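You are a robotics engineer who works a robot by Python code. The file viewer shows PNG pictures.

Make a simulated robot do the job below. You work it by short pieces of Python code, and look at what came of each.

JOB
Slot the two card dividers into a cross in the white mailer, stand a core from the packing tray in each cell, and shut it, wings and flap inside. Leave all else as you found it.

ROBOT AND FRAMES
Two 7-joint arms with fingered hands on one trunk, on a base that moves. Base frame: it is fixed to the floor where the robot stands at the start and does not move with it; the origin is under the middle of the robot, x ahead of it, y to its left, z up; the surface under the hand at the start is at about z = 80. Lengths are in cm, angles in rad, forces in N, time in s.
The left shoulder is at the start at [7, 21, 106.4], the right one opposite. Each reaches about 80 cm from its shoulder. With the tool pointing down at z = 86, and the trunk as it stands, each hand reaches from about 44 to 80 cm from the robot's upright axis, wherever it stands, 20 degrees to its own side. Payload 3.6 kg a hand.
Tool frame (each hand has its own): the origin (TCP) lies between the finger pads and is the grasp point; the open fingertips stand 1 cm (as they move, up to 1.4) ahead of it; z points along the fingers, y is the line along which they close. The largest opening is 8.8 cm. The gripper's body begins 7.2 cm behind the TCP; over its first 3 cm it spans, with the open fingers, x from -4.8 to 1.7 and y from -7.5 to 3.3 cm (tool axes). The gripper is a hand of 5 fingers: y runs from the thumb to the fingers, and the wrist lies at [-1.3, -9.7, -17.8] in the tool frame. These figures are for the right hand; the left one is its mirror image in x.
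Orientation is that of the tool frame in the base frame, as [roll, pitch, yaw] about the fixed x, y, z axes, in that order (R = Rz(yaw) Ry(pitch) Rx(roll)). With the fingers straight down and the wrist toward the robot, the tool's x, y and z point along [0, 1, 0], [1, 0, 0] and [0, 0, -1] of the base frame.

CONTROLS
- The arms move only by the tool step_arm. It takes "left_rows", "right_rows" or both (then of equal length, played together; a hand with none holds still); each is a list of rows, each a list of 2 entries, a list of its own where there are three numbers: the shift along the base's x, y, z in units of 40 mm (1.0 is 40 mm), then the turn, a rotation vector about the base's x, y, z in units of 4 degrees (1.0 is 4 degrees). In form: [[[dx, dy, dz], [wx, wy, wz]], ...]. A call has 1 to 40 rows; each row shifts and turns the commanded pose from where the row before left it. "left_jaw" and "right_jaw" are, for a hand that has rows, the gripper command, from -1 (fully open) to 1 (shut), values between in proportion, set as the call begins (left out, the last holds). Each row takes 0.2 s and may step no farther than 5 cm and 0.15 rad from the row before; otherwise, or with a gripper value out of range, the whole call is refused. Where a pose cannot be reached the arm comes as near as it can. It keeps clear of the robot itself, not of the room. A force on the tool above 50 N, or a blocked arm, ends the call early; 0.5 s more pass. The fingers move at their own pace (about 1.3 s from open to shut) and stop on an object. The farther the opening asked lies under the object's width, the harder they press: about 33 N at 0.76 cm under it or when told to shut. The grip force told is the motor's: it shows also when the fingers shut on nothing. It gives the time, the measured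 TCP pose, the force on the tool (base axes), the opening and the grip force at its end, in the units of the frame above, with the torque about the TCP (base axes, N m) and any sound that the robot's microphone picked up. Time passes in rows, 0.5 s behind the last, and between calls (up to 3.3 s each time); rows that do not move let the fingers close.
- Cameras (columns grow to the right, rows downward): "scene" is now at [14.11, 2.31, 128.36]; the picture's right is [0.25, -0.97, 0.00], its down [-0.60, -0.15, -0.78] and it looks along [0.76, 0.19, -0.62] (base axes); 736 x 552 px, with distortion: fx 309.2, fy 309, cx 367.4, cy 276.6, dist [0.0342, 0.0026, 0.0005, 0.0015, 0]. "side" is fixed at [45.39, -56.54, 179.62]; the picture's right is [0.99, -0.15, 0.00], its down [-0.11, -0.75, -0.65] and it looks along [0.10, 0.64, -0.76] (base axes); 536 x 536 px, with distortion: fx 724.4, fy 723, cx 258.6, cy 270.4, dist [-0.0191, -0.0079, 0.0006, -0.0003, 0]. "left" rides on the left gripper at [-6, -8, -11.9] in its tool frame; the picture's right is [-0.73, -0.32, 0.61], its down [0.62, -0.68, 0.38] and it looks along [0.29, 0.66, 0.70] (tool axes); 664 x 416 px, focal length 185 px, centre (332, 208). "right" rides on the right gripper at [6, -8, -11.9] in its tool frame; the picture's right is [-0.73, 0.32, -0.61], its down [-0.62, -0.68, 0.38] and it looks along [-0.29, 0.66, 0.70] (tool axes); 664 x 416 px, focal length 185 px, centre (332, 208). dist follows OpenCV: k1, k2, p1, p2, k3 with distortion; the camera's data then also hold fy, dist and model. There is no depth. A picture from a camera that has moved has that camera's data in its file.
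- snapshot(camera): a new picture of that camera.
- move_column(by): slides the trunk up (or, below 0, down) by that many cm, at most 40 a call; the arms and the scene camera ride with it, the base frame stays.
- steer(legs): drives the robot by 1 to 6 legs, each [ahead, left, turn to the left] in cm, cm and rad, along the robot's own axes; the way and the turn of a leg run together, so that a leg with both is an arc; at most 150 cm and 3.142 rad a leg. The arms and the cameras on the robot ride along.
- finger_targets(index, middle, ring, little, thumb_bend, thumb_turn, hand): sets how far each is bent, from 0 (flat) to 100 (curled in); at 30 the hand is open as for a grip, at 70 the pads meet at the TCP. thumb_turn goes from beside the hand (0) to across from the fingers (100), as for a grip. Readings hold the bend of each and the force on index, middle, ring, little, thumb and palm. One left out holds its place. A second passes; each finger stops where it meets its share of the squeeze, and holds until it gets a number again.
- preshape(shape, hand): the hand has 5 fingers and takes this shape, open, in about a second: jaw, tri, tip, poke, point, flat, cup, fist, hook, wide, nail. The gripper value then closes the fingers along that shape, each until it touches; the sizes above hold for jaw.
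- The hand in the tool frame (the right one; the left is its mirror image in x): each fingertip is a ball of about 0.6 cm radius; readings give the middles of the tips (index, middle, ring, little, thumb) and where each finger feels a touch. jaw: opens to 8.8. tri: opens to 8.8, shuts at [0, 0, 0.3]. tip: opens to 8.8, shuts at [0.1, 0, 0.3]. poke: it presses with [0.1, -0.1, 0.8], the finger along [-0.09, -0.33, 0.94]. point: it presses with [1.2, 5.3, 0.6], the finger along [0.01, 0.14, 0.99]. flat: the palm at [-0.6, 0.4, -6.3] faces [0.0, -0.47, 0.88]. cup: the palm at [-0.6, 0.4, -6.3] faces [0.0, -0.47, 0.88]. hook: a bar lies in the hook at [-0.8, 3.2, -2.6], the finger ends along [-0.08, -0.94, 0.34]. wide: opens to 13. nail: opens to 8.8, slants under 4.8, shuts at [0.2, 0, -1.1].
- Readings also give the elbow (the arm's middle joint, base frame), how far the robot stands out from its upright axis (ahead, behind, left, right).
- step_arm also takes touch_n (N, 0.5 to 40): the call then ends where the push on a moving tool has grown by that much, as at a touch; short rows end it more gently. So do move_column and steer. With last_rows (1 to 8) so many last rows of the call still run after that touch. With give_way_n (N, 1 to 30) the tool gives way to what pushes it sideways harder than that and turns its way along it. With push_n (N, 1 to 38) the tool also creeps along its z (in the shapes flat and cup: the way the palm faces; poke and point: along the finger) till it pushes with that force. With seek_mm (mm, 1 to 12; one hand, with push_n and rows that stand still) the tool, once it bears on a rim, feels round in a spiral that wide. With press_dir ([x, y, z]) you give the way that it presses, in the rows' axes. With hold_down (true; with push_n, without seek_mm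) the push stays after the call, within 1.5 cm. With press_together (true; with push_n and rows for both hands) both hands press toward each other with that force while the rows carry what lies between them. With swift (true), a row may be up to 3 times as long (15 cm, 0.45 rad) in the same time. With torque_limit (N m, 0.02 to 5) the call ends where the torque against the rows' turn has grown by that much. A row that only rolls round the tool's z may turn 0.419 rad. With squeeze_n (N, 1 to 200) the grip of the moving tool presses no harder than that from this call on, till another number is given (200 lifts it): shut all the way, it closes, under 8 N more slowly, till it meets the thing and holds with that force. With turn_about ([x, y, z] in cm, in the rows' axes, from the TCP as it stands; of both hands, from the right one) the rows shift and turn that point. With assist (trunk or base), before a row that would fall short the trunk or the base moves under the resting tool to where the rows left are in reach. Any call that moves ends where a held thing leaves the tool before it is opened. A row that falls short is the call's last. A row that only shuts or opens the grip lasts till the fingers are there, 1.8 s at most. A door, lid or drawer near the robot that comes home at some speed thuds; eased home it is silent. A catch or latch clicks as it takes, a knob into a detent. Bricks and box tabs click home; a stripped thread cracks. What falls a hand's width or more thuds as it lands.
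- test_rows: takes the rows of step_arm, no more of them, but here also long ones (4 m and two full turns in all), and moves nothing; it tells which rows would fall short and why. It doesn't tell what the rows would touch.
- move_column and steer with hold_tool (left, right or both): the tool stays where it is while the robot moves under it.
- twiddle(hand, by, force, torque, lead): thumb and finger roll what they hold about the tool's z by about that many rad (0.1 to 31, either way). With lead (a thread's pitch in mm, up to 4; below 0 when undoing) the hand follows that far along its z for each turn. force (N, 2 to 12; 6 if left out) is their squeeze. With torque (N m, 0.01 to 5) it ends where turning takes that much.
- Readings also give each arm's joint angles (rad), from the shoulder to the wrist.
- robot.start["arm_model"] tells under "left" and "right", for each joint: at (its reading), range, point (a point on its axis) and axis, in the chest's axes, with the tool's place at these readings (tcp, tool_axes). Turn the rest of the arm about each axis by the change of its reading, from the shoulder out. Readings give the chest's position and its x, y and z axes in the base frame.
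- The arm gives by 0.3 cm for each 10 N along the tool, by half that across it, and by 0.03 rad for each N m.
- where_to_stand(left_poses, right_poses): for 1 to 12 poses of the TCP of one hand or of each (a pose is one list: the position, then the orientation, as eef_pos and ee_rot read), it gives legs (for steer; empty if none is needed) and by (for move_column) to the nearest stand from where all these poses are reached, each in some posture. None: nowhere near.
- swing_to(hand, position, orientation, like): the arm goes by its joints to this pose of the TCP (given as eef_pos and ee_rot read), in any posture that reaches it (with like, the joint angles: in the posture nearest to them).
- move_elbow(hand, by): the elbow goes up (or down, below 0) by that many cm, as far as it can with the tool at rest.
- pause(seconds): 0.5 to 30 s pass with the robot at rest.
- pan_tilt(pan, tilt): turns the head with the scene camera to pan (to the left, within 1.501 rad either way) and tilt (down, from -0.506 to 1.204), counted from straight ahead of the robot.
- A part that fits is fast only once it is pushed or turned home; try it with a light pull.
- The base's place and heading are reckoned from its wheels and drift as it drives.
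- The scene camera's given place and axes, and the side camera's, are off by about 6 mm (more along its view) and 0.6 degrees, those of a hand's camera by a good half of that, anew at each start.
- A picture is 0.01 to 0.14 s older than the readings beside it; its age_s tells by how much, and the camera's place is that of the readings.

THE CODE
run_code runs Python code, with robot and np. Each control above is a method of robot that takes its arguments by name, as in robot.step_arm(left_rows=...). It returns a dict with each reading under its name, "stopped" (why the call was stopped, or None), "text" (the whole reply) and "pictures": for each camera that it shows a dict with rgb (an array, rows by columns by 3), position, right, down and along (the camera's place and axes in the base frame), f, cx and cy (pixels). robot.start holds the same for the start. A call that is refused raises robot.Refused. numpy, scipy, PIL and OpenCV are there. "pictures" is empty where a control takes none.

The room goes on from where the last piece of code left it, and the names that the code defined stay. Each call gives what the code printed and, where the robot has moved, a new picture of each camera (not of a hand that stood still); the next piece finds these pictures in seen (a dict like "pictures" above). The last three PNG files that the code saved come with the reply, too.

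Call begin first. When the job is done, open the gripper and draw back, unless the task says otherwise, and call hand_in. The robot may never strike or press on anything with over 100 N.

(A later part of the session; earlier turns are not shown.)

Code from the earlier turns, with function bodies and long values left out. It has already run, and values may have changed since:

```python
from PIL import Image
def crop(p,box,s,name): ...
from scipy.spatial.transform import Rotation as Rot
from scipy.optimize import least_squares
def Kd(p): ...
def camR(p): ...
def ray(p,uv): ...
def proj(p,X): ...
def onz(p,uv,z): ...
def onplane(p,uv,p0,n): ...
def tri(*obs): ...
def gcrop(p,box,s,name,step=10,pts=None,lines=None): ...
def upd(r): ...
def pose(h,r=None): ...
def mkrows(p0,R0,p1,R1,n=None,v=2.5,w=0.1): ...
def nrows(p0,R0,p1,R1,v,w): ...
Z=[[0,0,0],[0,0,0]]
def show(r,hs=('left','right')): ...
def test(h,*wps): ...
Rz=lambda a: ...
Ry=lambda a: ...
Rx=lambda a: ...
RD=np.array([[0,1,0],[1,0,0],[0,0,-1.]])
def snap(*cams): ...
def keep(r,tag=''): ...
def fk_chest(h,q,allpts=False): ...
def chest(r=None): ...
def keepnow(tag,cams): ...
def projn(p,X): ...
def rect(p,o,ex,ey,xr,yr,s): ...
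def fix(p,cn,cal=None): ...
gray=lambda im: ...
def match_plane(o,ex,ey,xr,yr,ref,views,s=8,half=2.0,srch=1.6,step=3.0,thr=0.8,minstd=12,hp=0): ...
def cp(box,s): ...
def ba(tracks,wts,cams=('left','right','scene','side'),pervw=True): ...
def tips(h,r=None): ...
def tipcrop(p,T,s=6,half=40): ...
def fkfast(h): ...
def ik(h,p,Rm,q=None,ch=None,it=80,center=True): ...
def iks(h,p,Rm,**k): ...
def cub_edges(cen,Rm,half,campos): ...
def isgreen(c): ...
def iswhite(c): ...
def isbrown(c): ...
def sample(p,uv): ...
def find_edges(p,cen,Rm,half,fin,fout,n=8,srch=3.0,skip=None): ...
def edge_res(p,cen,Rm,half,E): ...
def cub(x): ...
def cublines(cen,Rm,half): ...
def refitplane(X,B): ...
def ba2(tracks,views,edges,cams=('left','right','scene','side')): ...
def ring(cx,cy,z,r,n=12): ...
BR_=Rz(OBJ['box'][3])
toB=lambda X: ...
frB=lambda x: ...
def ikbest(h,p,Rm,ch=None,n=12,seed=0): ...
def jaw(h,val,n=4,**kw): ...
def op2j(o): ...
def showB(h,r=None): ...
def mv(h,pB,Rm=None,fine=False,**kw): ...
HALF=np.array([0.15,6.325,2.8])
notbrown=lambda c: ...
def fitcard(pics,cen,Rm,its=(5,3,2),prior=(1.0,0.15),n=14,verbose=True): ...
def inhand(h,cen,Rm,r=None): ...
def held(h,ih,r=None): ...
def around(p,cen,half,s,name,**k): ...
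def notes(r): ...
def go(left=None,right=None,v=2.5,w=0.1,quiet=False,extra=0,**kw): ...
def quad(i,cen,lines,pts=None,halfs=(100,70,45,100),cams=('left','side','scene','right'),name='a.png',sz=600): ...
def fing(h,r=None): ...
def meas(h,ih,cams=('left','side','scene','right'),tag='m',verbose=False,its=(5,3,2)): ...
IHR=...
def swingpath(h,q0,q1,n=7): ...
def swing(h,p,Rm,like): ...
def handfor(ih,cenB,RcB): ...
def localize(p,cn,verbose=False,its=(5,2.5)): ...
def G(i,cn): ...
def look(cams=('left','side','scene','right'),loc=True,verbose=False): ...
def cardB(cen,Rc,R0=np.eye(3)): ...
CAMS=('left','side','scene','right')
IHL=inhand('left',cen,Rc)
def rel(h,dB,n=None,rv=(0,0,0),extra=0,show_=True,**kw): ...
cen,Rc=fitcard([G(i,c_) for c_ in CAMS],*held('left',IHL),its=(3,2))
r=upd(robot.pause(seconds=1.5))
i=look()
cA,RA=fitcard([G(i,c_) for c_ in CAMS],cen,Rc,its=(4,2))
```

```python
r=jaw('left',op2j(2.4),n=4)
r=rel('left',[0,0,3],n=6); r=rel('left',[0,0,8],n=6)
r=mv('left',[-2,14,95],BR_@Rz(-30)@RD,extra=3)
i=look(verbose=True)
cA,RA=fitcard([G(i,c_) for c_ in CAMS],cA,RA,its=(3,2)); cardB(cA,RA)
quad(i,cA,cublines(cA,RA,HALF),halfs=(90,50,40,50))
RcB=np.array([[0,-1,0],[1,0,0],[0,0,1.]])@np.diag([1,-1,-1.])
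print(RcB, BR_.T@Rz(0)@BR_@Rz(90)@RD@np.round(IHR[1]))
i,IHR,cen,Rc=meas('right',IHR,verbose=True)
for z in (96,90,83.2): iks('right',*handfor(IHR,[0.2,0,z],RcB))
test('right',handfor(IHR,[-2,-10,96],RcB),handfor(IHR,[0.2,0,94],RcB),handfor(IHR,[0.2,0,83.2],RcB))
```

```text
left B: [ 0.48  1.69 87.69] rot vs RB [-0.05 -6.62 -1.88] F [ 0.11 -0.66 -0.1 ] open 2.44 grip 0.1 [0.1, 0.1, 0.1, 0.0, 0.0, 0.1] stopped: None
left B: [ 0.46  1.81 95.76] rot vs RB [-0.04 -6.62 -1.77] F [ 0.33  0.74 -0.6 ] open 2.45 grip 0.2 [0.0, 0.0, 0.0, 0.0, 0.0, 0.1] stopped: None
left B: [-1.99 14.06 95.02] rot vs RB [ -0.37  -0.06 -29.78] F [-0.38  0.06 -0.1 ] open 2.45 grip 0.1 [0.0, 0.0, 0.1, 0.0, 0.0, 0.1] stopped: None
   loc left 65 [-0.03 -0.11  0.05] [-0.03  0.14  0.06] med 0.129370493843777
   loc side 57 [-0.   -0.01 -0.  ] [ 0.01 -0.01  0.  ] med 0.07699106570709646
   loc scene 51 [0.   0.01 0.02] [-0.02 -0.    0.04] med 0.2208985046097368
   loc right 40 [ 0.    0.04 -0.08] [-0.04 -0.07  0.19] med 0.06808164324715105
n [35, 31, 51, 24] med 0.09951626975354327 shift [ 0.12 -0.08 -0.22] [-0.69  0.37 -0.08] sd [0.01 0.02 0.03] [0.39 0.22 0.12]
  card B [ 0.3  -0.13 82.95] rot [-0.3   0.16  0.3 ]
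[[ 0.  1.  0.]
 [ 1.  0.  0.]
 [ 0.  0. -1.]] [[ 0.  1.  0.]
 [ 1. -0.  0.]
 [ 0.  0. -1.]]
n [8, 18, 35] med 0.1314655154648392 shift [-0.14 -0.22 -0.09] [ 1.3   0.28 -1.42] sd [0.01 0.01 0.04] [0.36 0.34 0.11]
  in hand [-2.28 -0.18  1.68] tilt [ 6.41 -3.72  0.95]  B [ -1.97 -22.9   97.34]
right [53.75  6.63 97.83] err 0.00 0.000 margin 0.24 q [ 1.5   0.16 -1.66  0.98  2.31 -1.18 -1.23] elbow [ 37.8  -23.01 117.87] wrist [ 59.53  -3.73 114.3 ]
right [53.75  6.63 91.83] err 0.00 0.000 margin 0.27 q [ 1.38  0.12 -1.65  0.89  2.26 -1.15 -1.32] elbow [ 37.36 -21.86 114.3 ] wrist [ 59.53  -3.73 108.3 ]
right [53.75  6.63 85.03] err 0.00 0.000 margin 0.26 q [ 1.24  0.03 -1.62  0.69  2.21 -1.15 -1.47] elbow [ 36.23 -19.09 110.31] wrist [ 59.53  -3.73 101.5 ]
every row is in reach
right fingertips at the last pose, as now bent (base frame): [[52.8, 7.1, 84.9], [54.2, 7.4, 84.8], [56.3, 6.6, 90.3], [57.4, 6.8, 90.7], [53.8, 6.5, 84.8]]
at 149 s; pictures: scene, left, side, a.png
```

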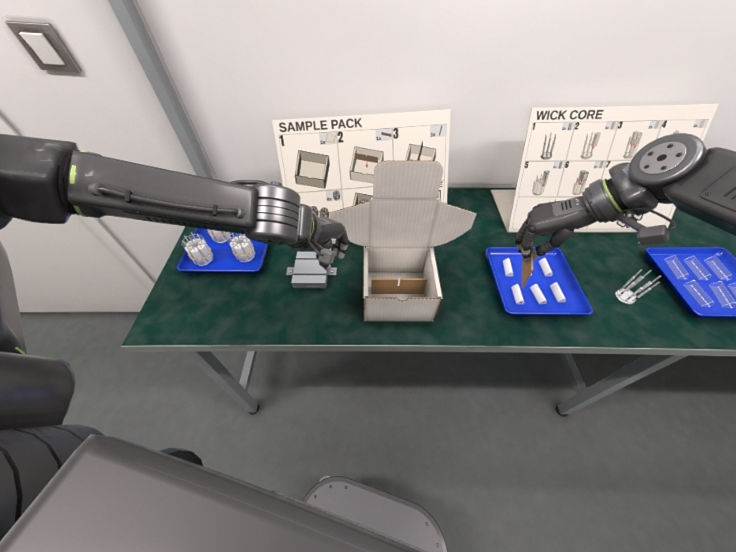

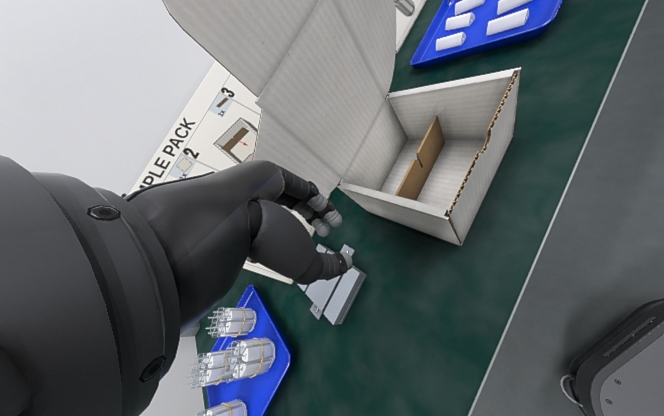

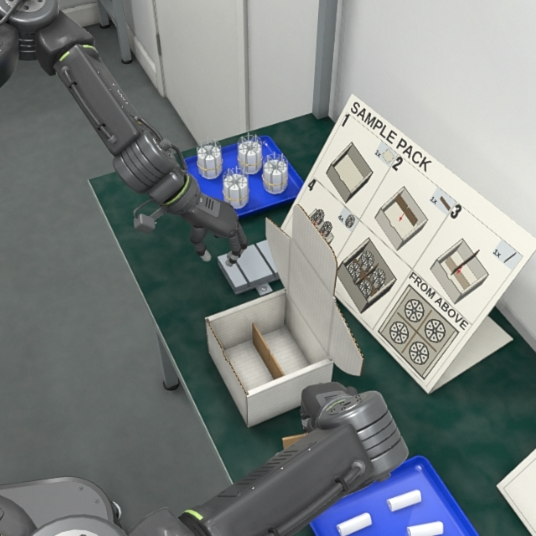

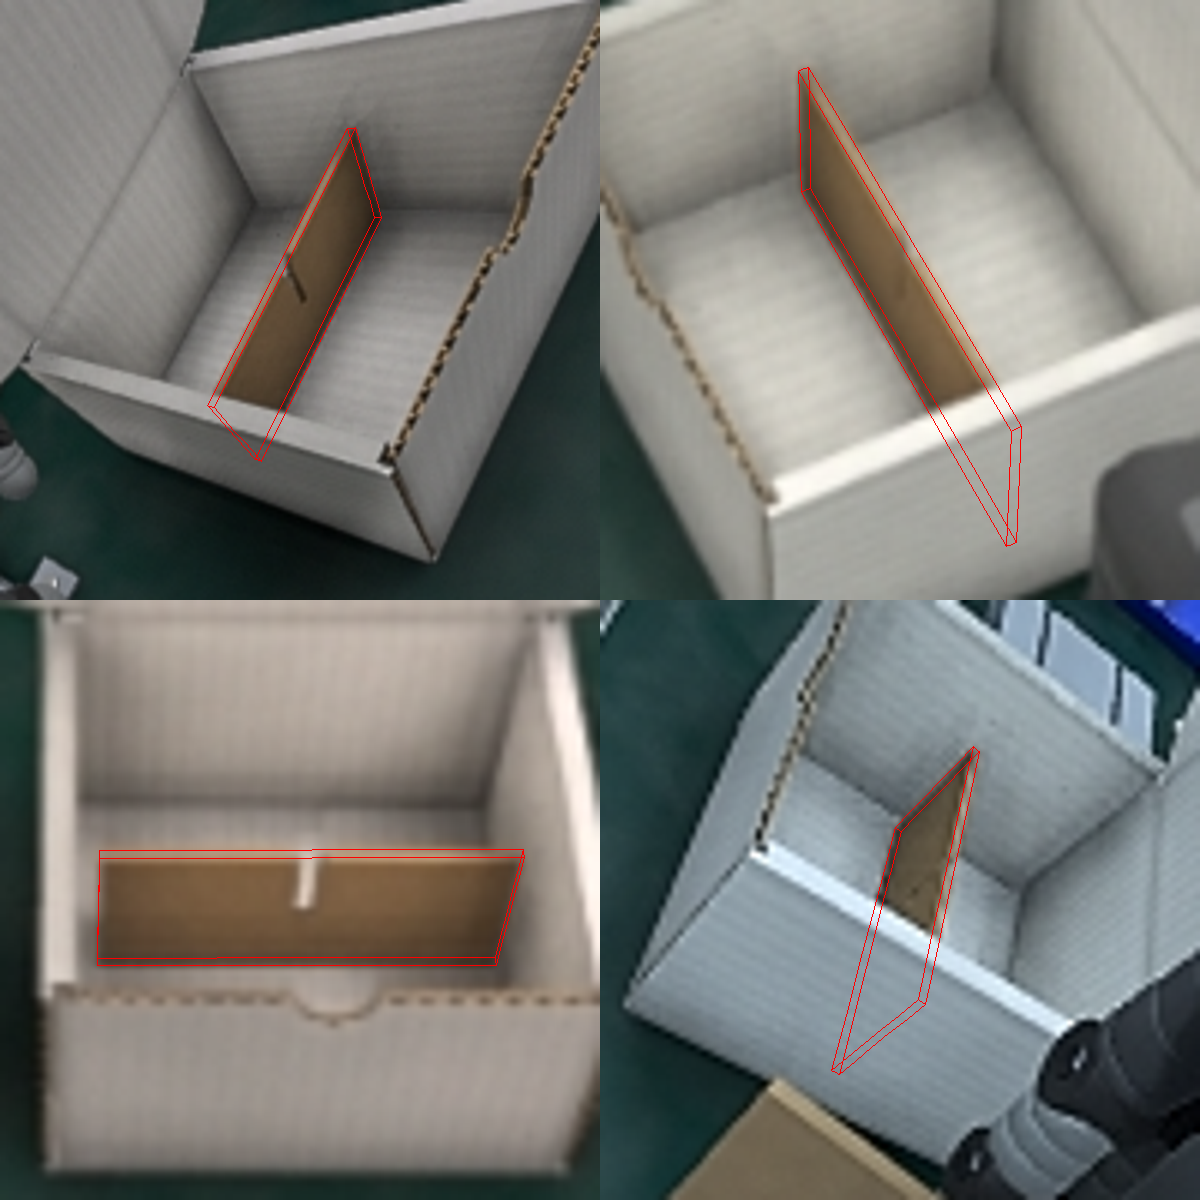

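```python
IHR=(np.array([-2.35,-0.1,1.65]),Rot.from_rotvec(np.radians([7,-3.8,0.3])).as_matrix()@np.round(IHR[1]))
r=go(right=handfor(IHR,[-2.5,-10,96],RcB),w=0.07,v=2)
r=go(right=handfor(IHR,[-1.2,0,95],RcB),v=1.5,extra=3); print(r['right_joint angles'],r['chest position'])
i=look(verbose=True)
cen,Rc=fitcard([G(i,c_) for c_ in CAMS],*held('right',IHR)); cardB(cen,Rc,RcB)
quad(i,cen,cublines(cen,Rc,HALF)+cublines(cA,RA,HALF),halfs=(130,90,60,110))
```

```text
right B: [ -4.75 -10.01  97.82] rot vs RB [ 8.35 -2.39 89.88] F [-1.18  0.25  0.4 ] open 0.01 grip 32.6 [15.2, 16.5, 0.0, 0.1, 31.7, 0.0] stopped: None
right B: [-3.26  0.13 96.81] rot vs RB [ 8.6  -2.58 90.49] F [-0.08  0.33 -0.6 ] open 0.01 grip 32.9 [15.7, 14.6, 0.1, 0.0, 30.4, 0.1] stopped: None
[1.52, 0.209, -1.751, 1.096, 2.374, -1.077, -1.236] [0.41, 0.08, 120.67]
   loc left 51 [ 0.08 -0.07  0.12] [-0.06  0.2   0.08] med 0.14495382572536653
   loc side 47 [-0. -0.  0.] [ 0.01 -0.    0.  ] med 0.09253503510175107
   loc scene 46 [0.01 0.01 0.03] [-0.02  0.02  0.02] med 0.24868311145359795
   loc right 61 [-0.06  0.19  0.31] [-0.12 -0.41  0.09] med 0.13530582287381104
n [43, 18, 12, 19] med 0.19213795681398693 shift [-0.05 -0.38 -0.28] [ 0.67  0.81 -1.94] sd [0.01 0.01 0.02] [0.26 0.17 0.1 ]
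  card B [-1.18 -0.08 94.73] rot [ 0.99  0.59 -1.59]
at 153 s; pictures: scene, right, side, a.png
```

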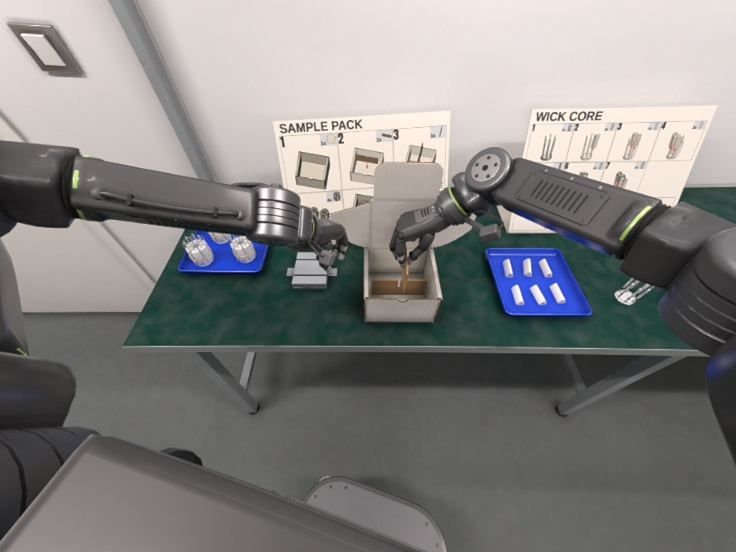

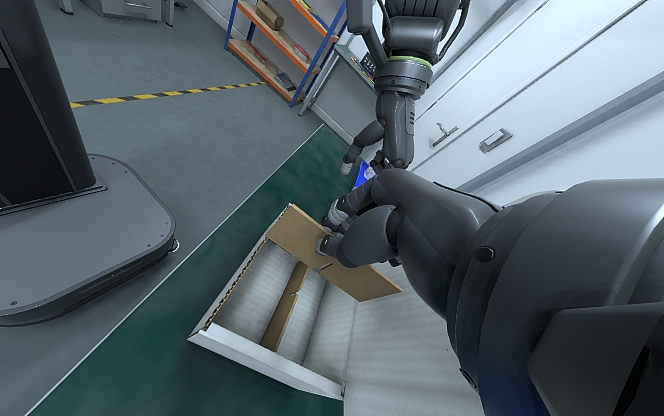

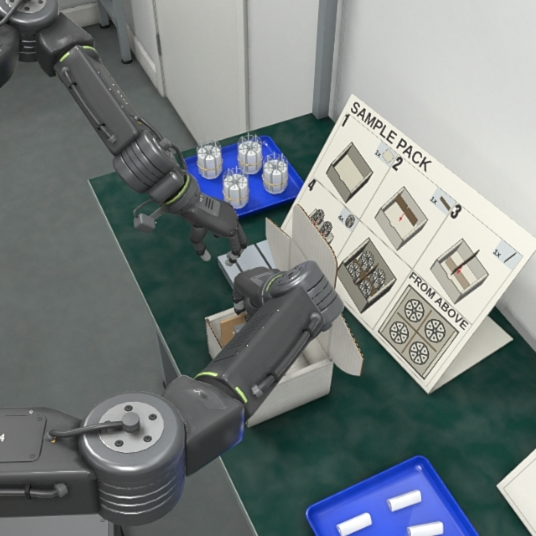

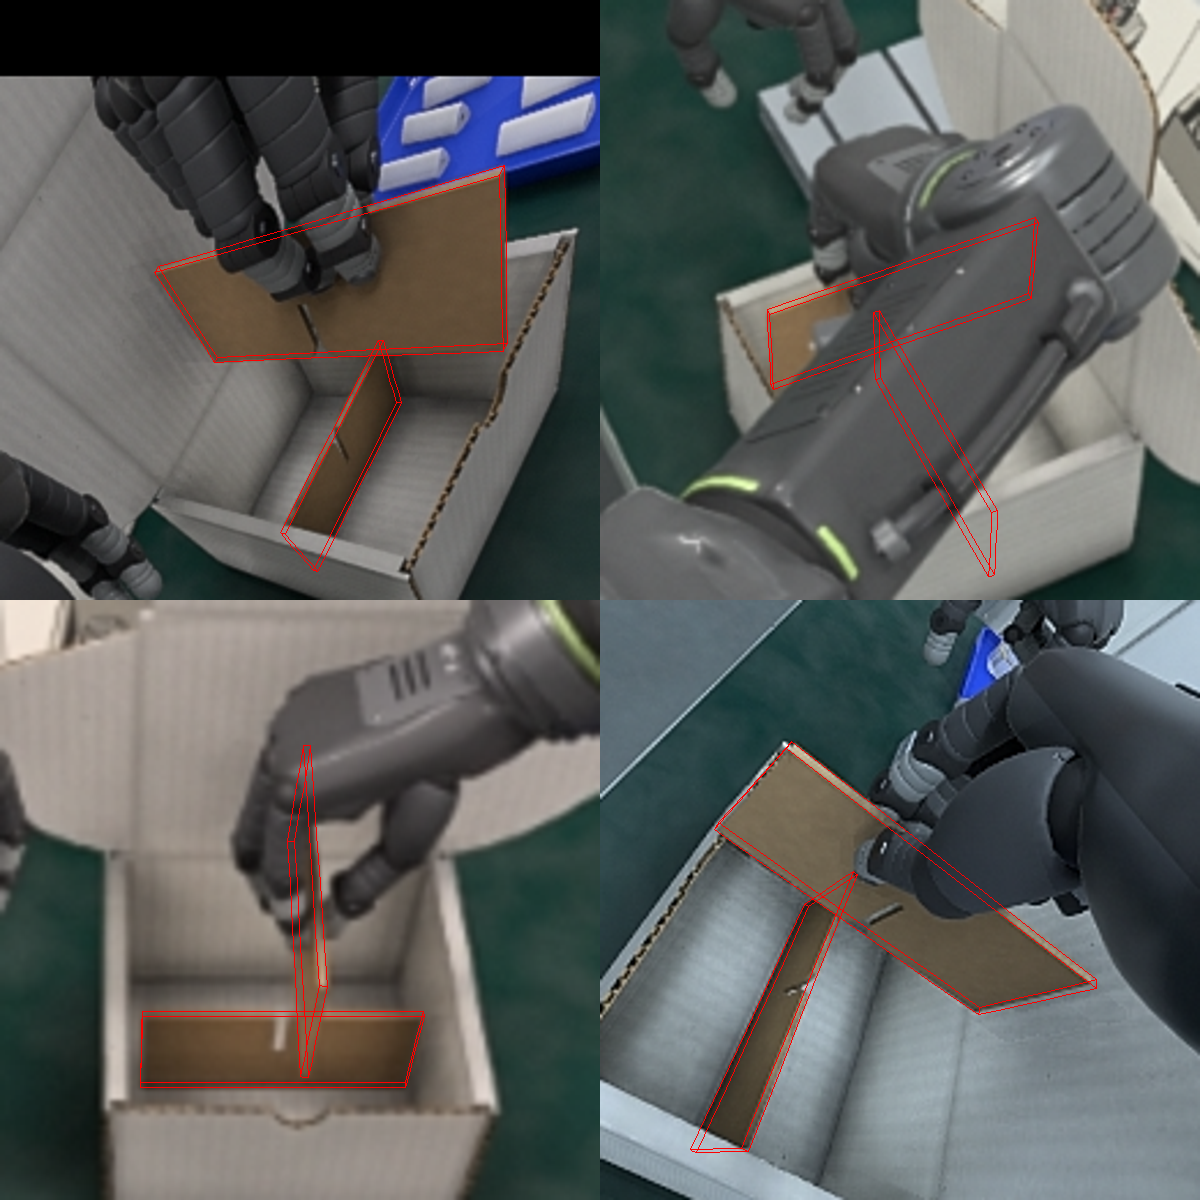

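```python
IHR=inhand('right',cen,Rc)
r=go(right=handfor(IHR,[-0.1,-0.08,93],RcB),v=0.8,touch_n=3)
r=go(right=handfor(IHR,[0.0,-0.08,91],RcB),v=0.6,touch_n=3)
r=go(right=handfor(IHR,[0.2,-0.08,89.4],RcB),v=0.5,touch_n=3,extra=3); fing('right')
i=look(verbose=True)
cen,Rc=fitcard([G(i,c_) for c_ in CAMS],*held('right',IHR),its=(3,2)); cardB(cen,Rc,RcB)
def fitflat(pics,cen,Rm,z=83.1,its=(3,2)):
    x=np.array([cen[0],cen[1],0.]); yaw=Rot.from_matrix(BR_.T@Rm).as_rotvec()
    mk=lambda x:(np.array([x[0],x[1],z]),Rz(x[2])@Rm)
    for sr in its:
        Es=[(p,find_edges(p,*mk(x),HALF,isbrown,notbrown,n=14,srch=sr,skip=lambda l:abs(l[1])<0.12)) for p in pics]; Es=[e for e in Es if e[1]]
        s=least_squares(lambda x:np.concatenate([edge_res(p,*mk(x),HALF,E)*3 for p,E in Es]),x,loss='cauchy'); x=s.x
    print('  flat n',[len(e[1]) for e in Es],'med',np.median(np.abs(s.fun))/3); return mk(x)
cA,RA=fitflat([G(i,c_) for c_ in CAMS],cA,BR_); cardB(cA,RA)
quad(i,frB([0.2,0,86]),None,halfs=(45,90,36,55))
quad(i,frB([0.2,0,86]),cublines(cen,Rc,HALF)+cublines(cA,RA,HALF),halfs=(90,90,40,100),name='b.png')
```

```text
right B: [-2.48 -0.14 95.04] rot vs RB [ 7.27 -2.27 92.27] F [-0.25 -0.13  0.2 ] open 0.01 grip 33.3 [15.7, 14.7, 0.1, 0.0, 30.4, 0.1] stopped: None
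right B: [-1.81  0.18 93.17] rot vs RB [ 7.27 -2.27 92.27] F [-0.32 -0.01  0.2 ] open 0.01 grip 33.1 [15.7, 14.7, 0.1, 0.0, 30.4, 0.1] stopped: None
right B: [-2.02  0.22 91.44] rot vs RB [ 7.53 -1.72 92.13] F [-0.15 -0.11 -0.12] open 0.01 grip 32.9 [15.7, 14.8, 0.0, 0.0, 30.4, 0.0] stopped: None
right open 0.01 grip 32.9 ff [15.7, 14.8, 0.0, 0.0, 30.4, 0.0] tips [[0.68, 0.48, 0.29], [-0.58, 0.44, 0.3], [0.08, -0.42, 0.29]] bend [70.0, 71.0, 100.0, 100.0, 73.0, 100.0] F [-0.15 -0.11 -0.12]
   loc left 58 [ 0.07 -0.09  0.1 ] [-0.06  0.22  0.06] med 0.1508548356466729
   loc side 50 [-0. -0.  0.] [ 0.01 -0.    0.  ] med 0.09202776820522608
   loc scene 46 [0.02 0.01 0.03] [-0.02  0.03  0.02] med 0.24671956207366005
   loc right 55 [0.06 0.01 0.03] [ 0.02 -0.2  -0.27] med 0.13256696393600673
n [38, 13, 13, 30] med 0.23552341994074488 shift [-0.04  0.08  0.09] [-0.32  0.21 -0.05] sd [0.01 0.01 0.02] [0.25 0.24 0.11]
  card B [ 0.06  0.11 89.46] rot [-0.45  0.62 -0.02]
  flat n [10, 47, 12] med 0.30907683800043434
  card B [ 0.24 -0.11 83.1 ] rot [0.   0.   0.68]
at 157 s; pictures: scene, right, side, a.png, b.png
```

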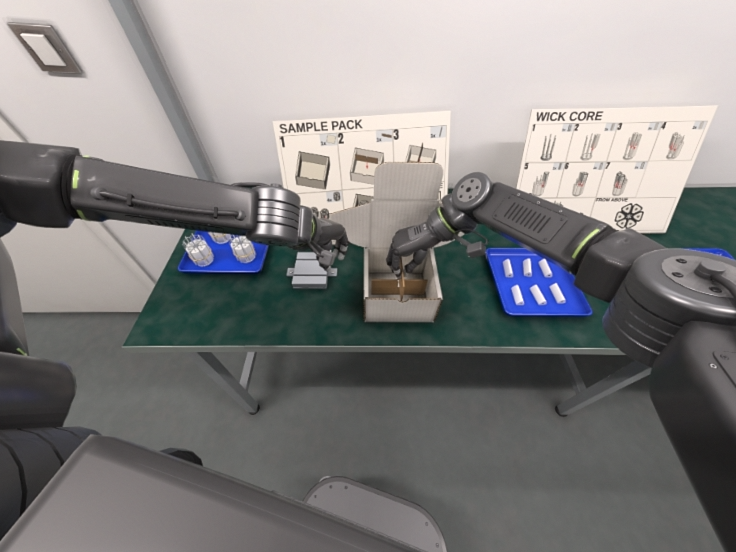

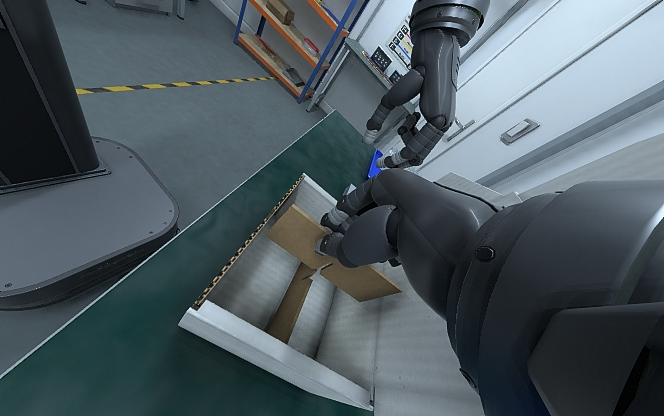

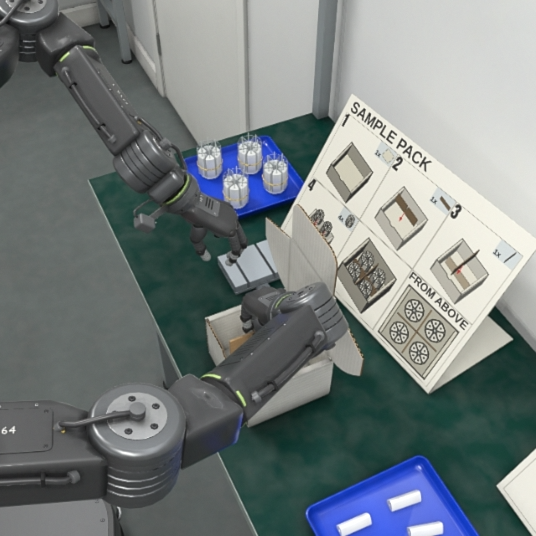

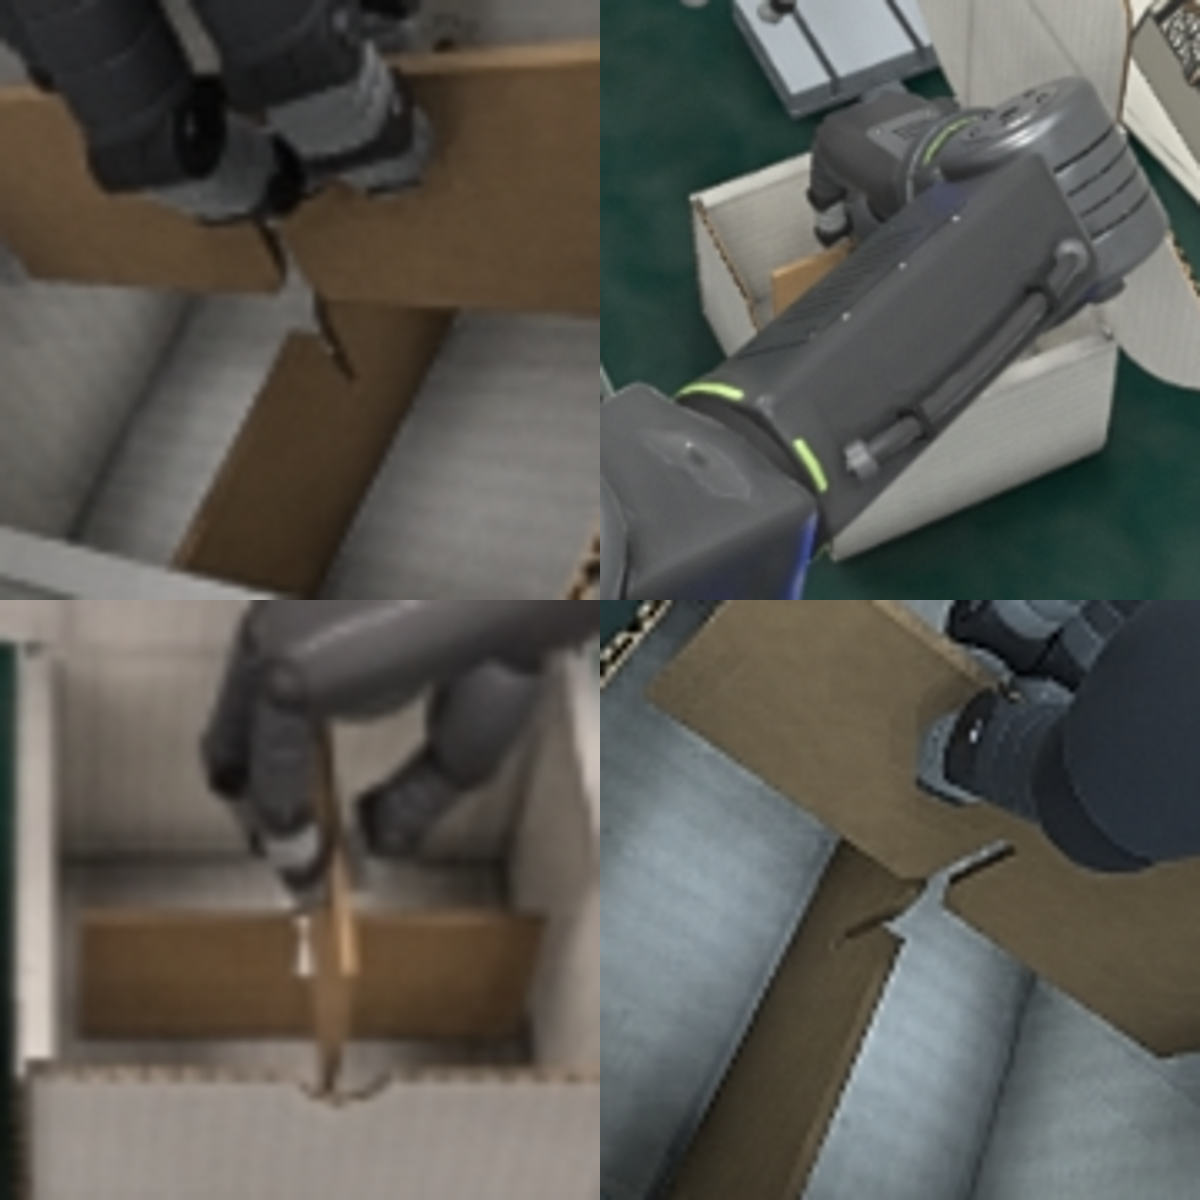

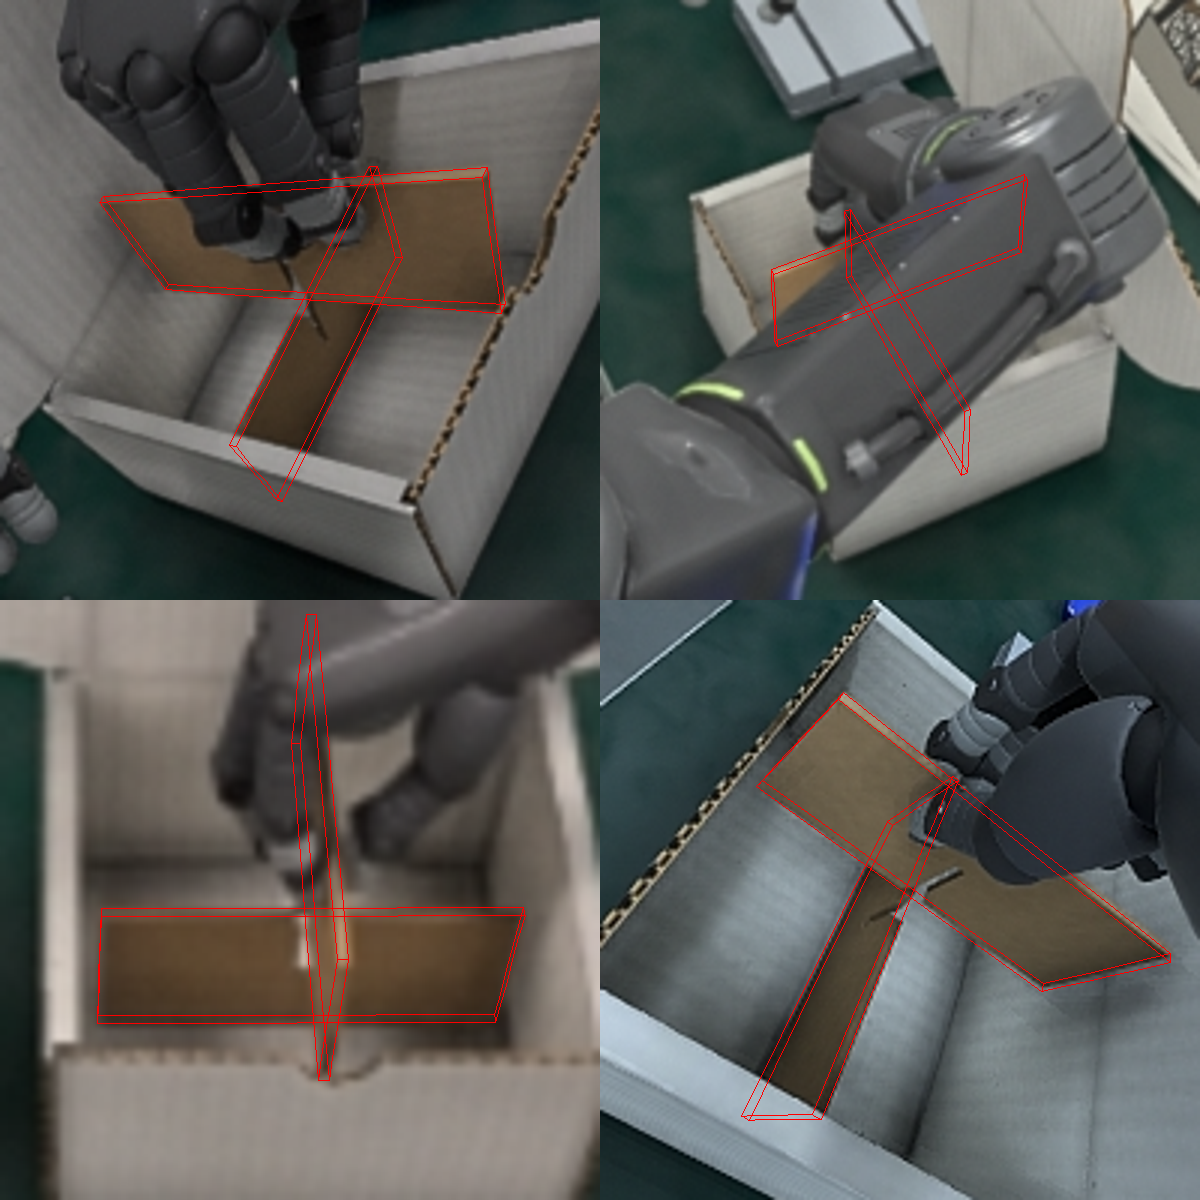

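```python
IHR=inhand('right',cen,Rc)
r=rel('right',[0.15,-0.15,-0.2],n=2,extra=3,rv=(0.3,-0.3,0.3)); cardB(*held('right',IHR),RcB)
r=rel('right',[0,0,-2.0],n=12,touch_n=1.5,extra=2); cardB(*held('right',IHR),RcB)
i=look()
cen,Rc=fitcard([G(i,c_) for c_ in CAMS],*held('right',IHR),its=(3,2)); cardB(cen,Rc,RcB)
cA,RA=fitflat([G(i,c_) for c_ in CAMS],cA,BR_); cardB(cA,RA)
quad(i,frB([0.2,0,85]),None,halfs=(45,90,36,55))
```

```text
right B: [-1.97  0.12 91.02] rot vs RB [ 7.59 -2.49 92.19] F [-0.33 -0.02  0.29] open 0.01 grip 33.4 [15.6, 14.8, 0.0, 0.0, 30.7, 0.0] stopped: None
  card B [ 0.12  0.03 89.06] rot [0.08 0.18 0.01]
right B: [-1.88  0.04 89.16] rot vs RB [ 7.59 -2.49 92.19] F [ 0.3  -0.14  0.17] open 0.01 grip 32.8 [15.6, 14.9, 0.0, 0.1, 30.6, 0.0] stopped: None
  card B [ 0.21 -0.05 87.2 ] rot [0.08 0.18 0.01]
n [41, 10, 11, 27] med 0.24204907232518977 shift [-0.13  0.01  0.06] [ 0.27 -0.13  0.95] sd [0.01 0.01 0.02] [0.28 0.27 0.15]
  card B [ 0.09 -0.   87.26] rot [ 0.3  -0.02  0.96]
  flat n [17, 42, 5] med 0.21558785501696923
  card B [ 0.04 -0.09 83.1 ] rot [0.   0.   0.87]
at 161 s; pictures: scene, right, side, a.png
```

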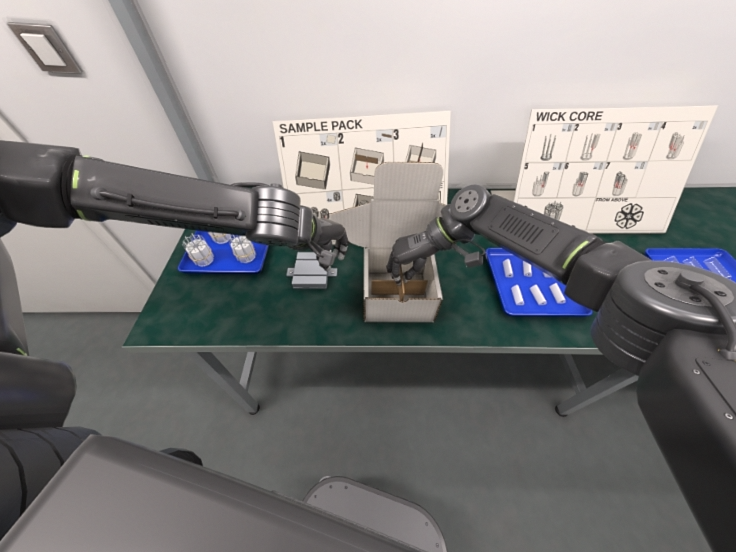

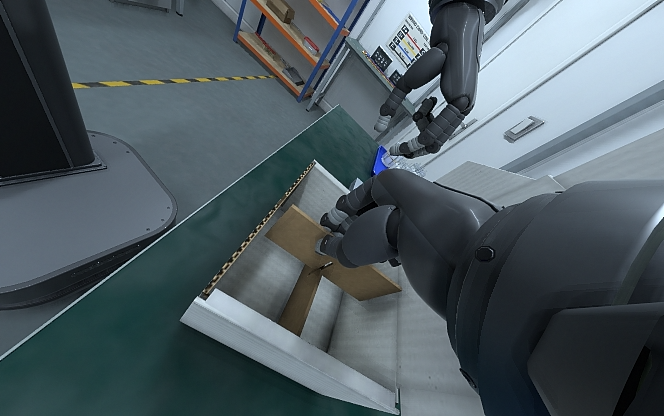

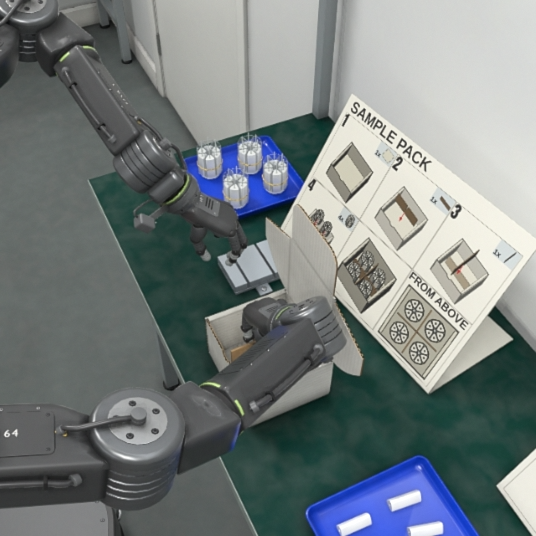

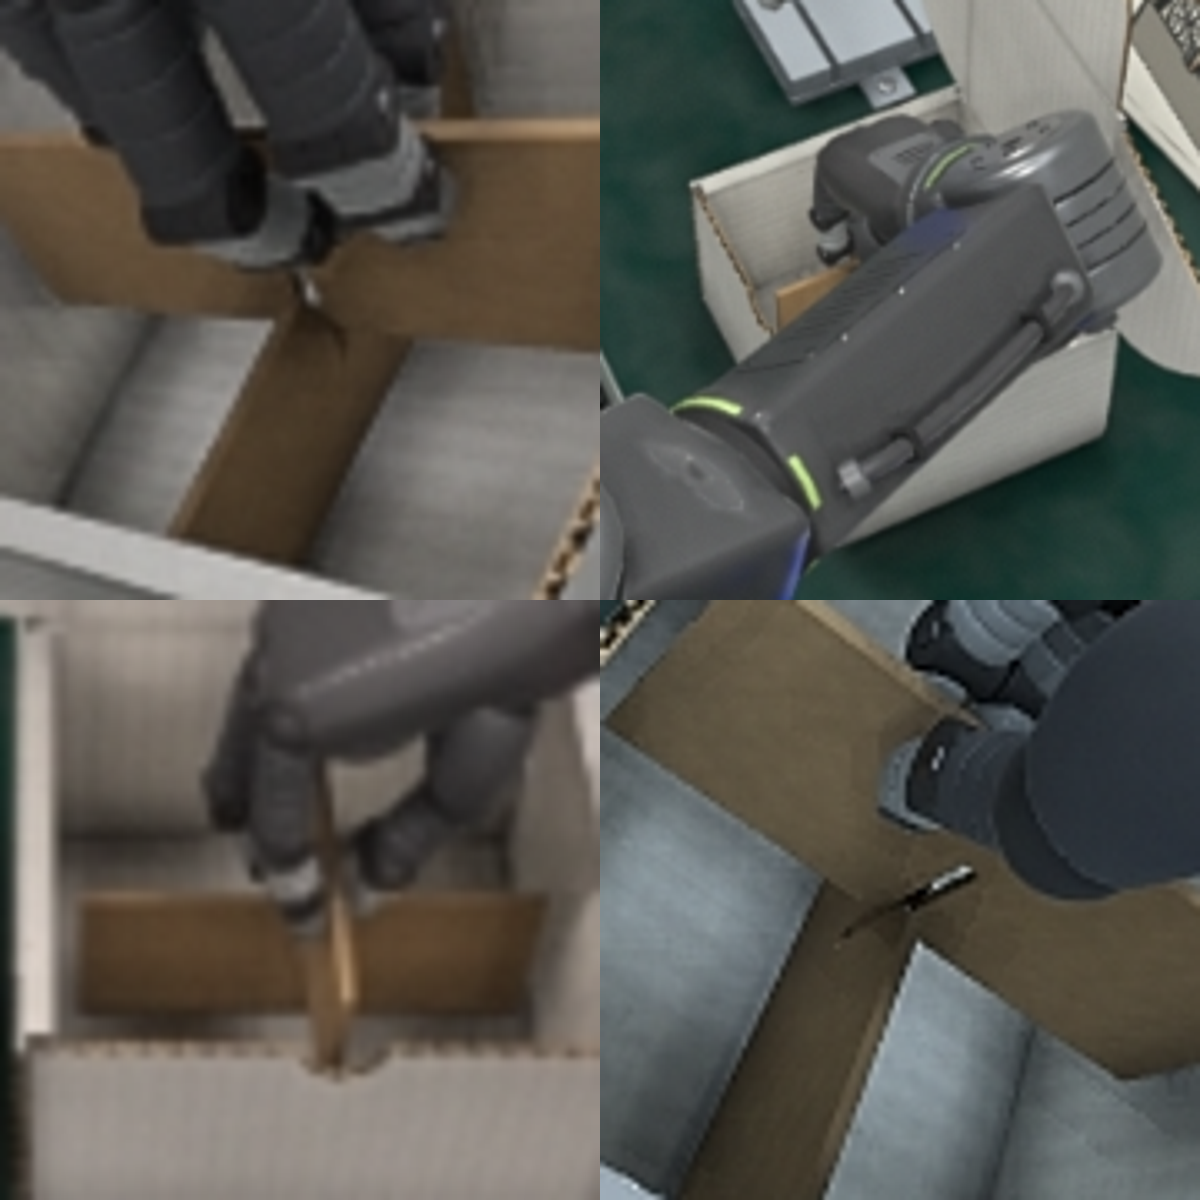

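```python
def pair(i0,i1,cn,cen,hf,name):
    u=projn(G(i1,cn),cen)[0].astype(int); box=(u[0]-hf,u[1]-hf,u[0]+hf,u[1]+hf)
    a_,b_=[np.array(Image.fromarray(G(k,cn)['rgb']).crop(box).resize((450,450),Image.BICUBIC)).astype(int) for k in(i0,i1)]
    return np.hstack([a_,b_,np.clip(128+(b_-a_)*2,0,255)]).astype(np.uint8)
Image.fromarray(np.vstack([pair(i-1,i,'left',frB([0,0,84]),60,0),pair(i-1,i,'scene',frB([0,0,84]),40,0)])).save('a.png')
```

```text
at 161 s; pictures: a.png
```

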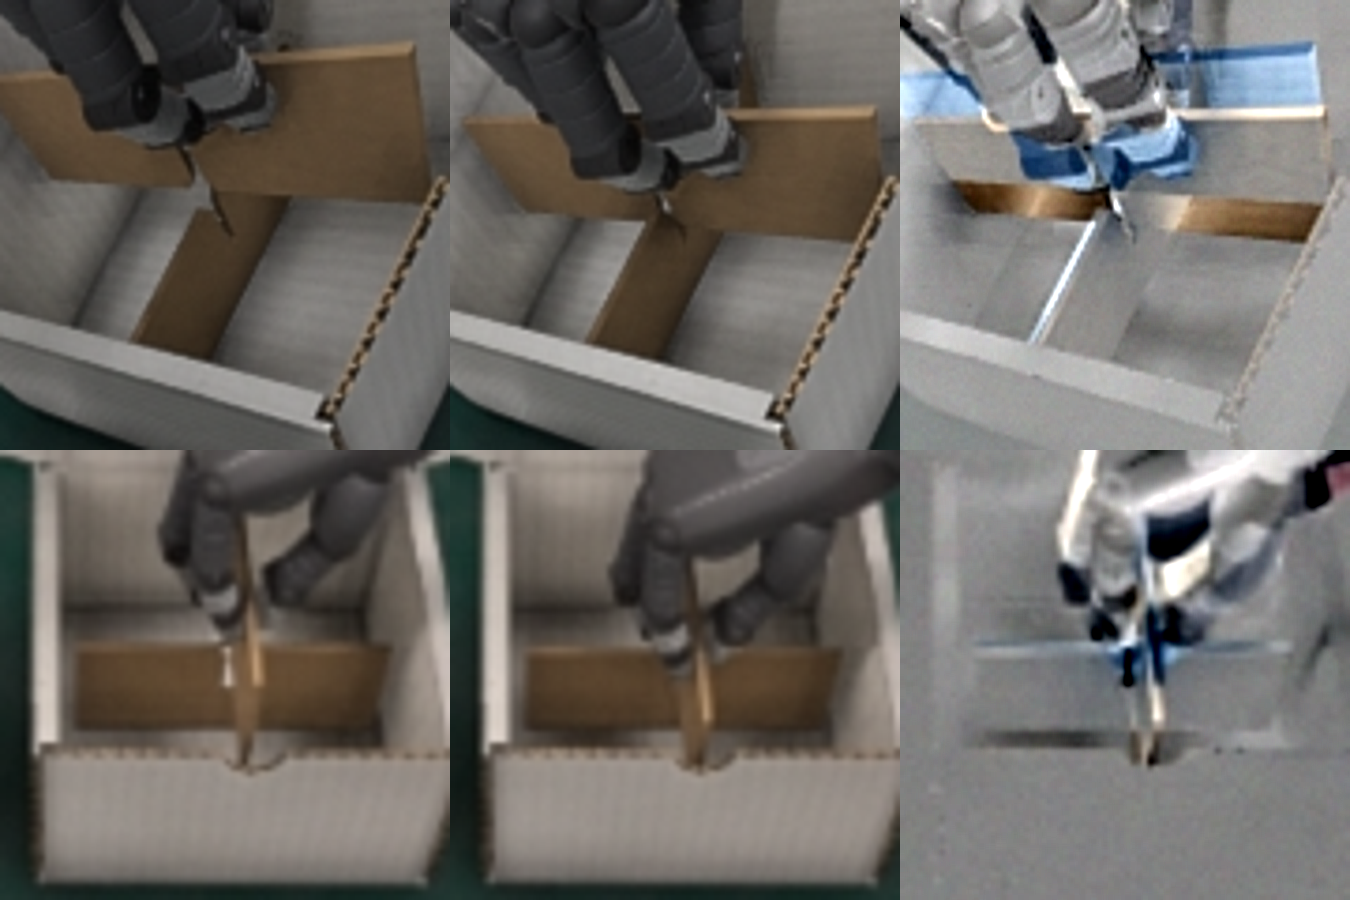

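```python
IHR=inhand('right',cen,Rc)
r=rel('right',[0.15,-0.06,-0.2],n=2,extra=3); cardB(*held('right',IHR),RcB)
r=rel('right',[0,0,-2.0],n=14,touch_n=2.5,extra=2); cardB(*held('right',IHR),RcB); fing('right')
i0=i-1; i=look()
cen,Rc=fitcard([G(i,c_) for c_ in CAMS],*held('right',IHR),its=(3,2)); cardB(cen,Rc,RcB)
Image.fromarray(np.vstack([pair(i0,i,'left',frB([0,0,84]),60,0),pair(i0,i,'scene',frB([0,0,84]),40,0)])).save('a.png')
quad(i,frB([0.2,0,85]),None,halfs=(45,65),cams=('left','right'),name='b.png')
```

```text
right B: [-1.82 -0.05 88.84] rot vs RB [ 7.59 -2.49 92.19] F [ 0.41 -0.08 -0.22] open 0.01 grip 33.1 [15.7, 14.9, 0.0, 0.1, 30.5, 0.1] stopped: None
  card B [ 0.15 -0.09 86.94] rot [ 0.3  -0.02  0.96]
right B: [-1.91 -0.11 86.96] rot vs RB [ 7.63 -2.54 92.13] F [-0.16  0.    0.15] open 0.01 grip 32.5 [15.2, 15.4, 0.0, 0.0, 30.6, 0.1] stopped: None
  card B [ 0.06 -0.15 85.06] rot [ 0.36 -0.02  0.89]
right open 0.01 grip 32.5 ff [15.2, 15.4, 0.0, 0.0, 30.6, 0.1] tips [[0.82, 0.56, 0.34], [-0.77, 0.43, 0.34], [0.03, -0.51, 0.18]] bend [70.0, 71.0, 100.0, 100.0, 73.0, 100.0] F [-0.16  0.    0.15]
n [32, 5, 6, 20] med 0.16111538031214942 shift [ 0.25  0.04 -0.1 ] [0.1  0.06 0.14] sd [0.01 0.01 0.03] [0.31 0.28 0.14]
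  card B [ 0.31 -0.19 84.96] rot [0.47 0.   1.03]
at 167 s; pictures: scene, right, side, a.png, b.png
```

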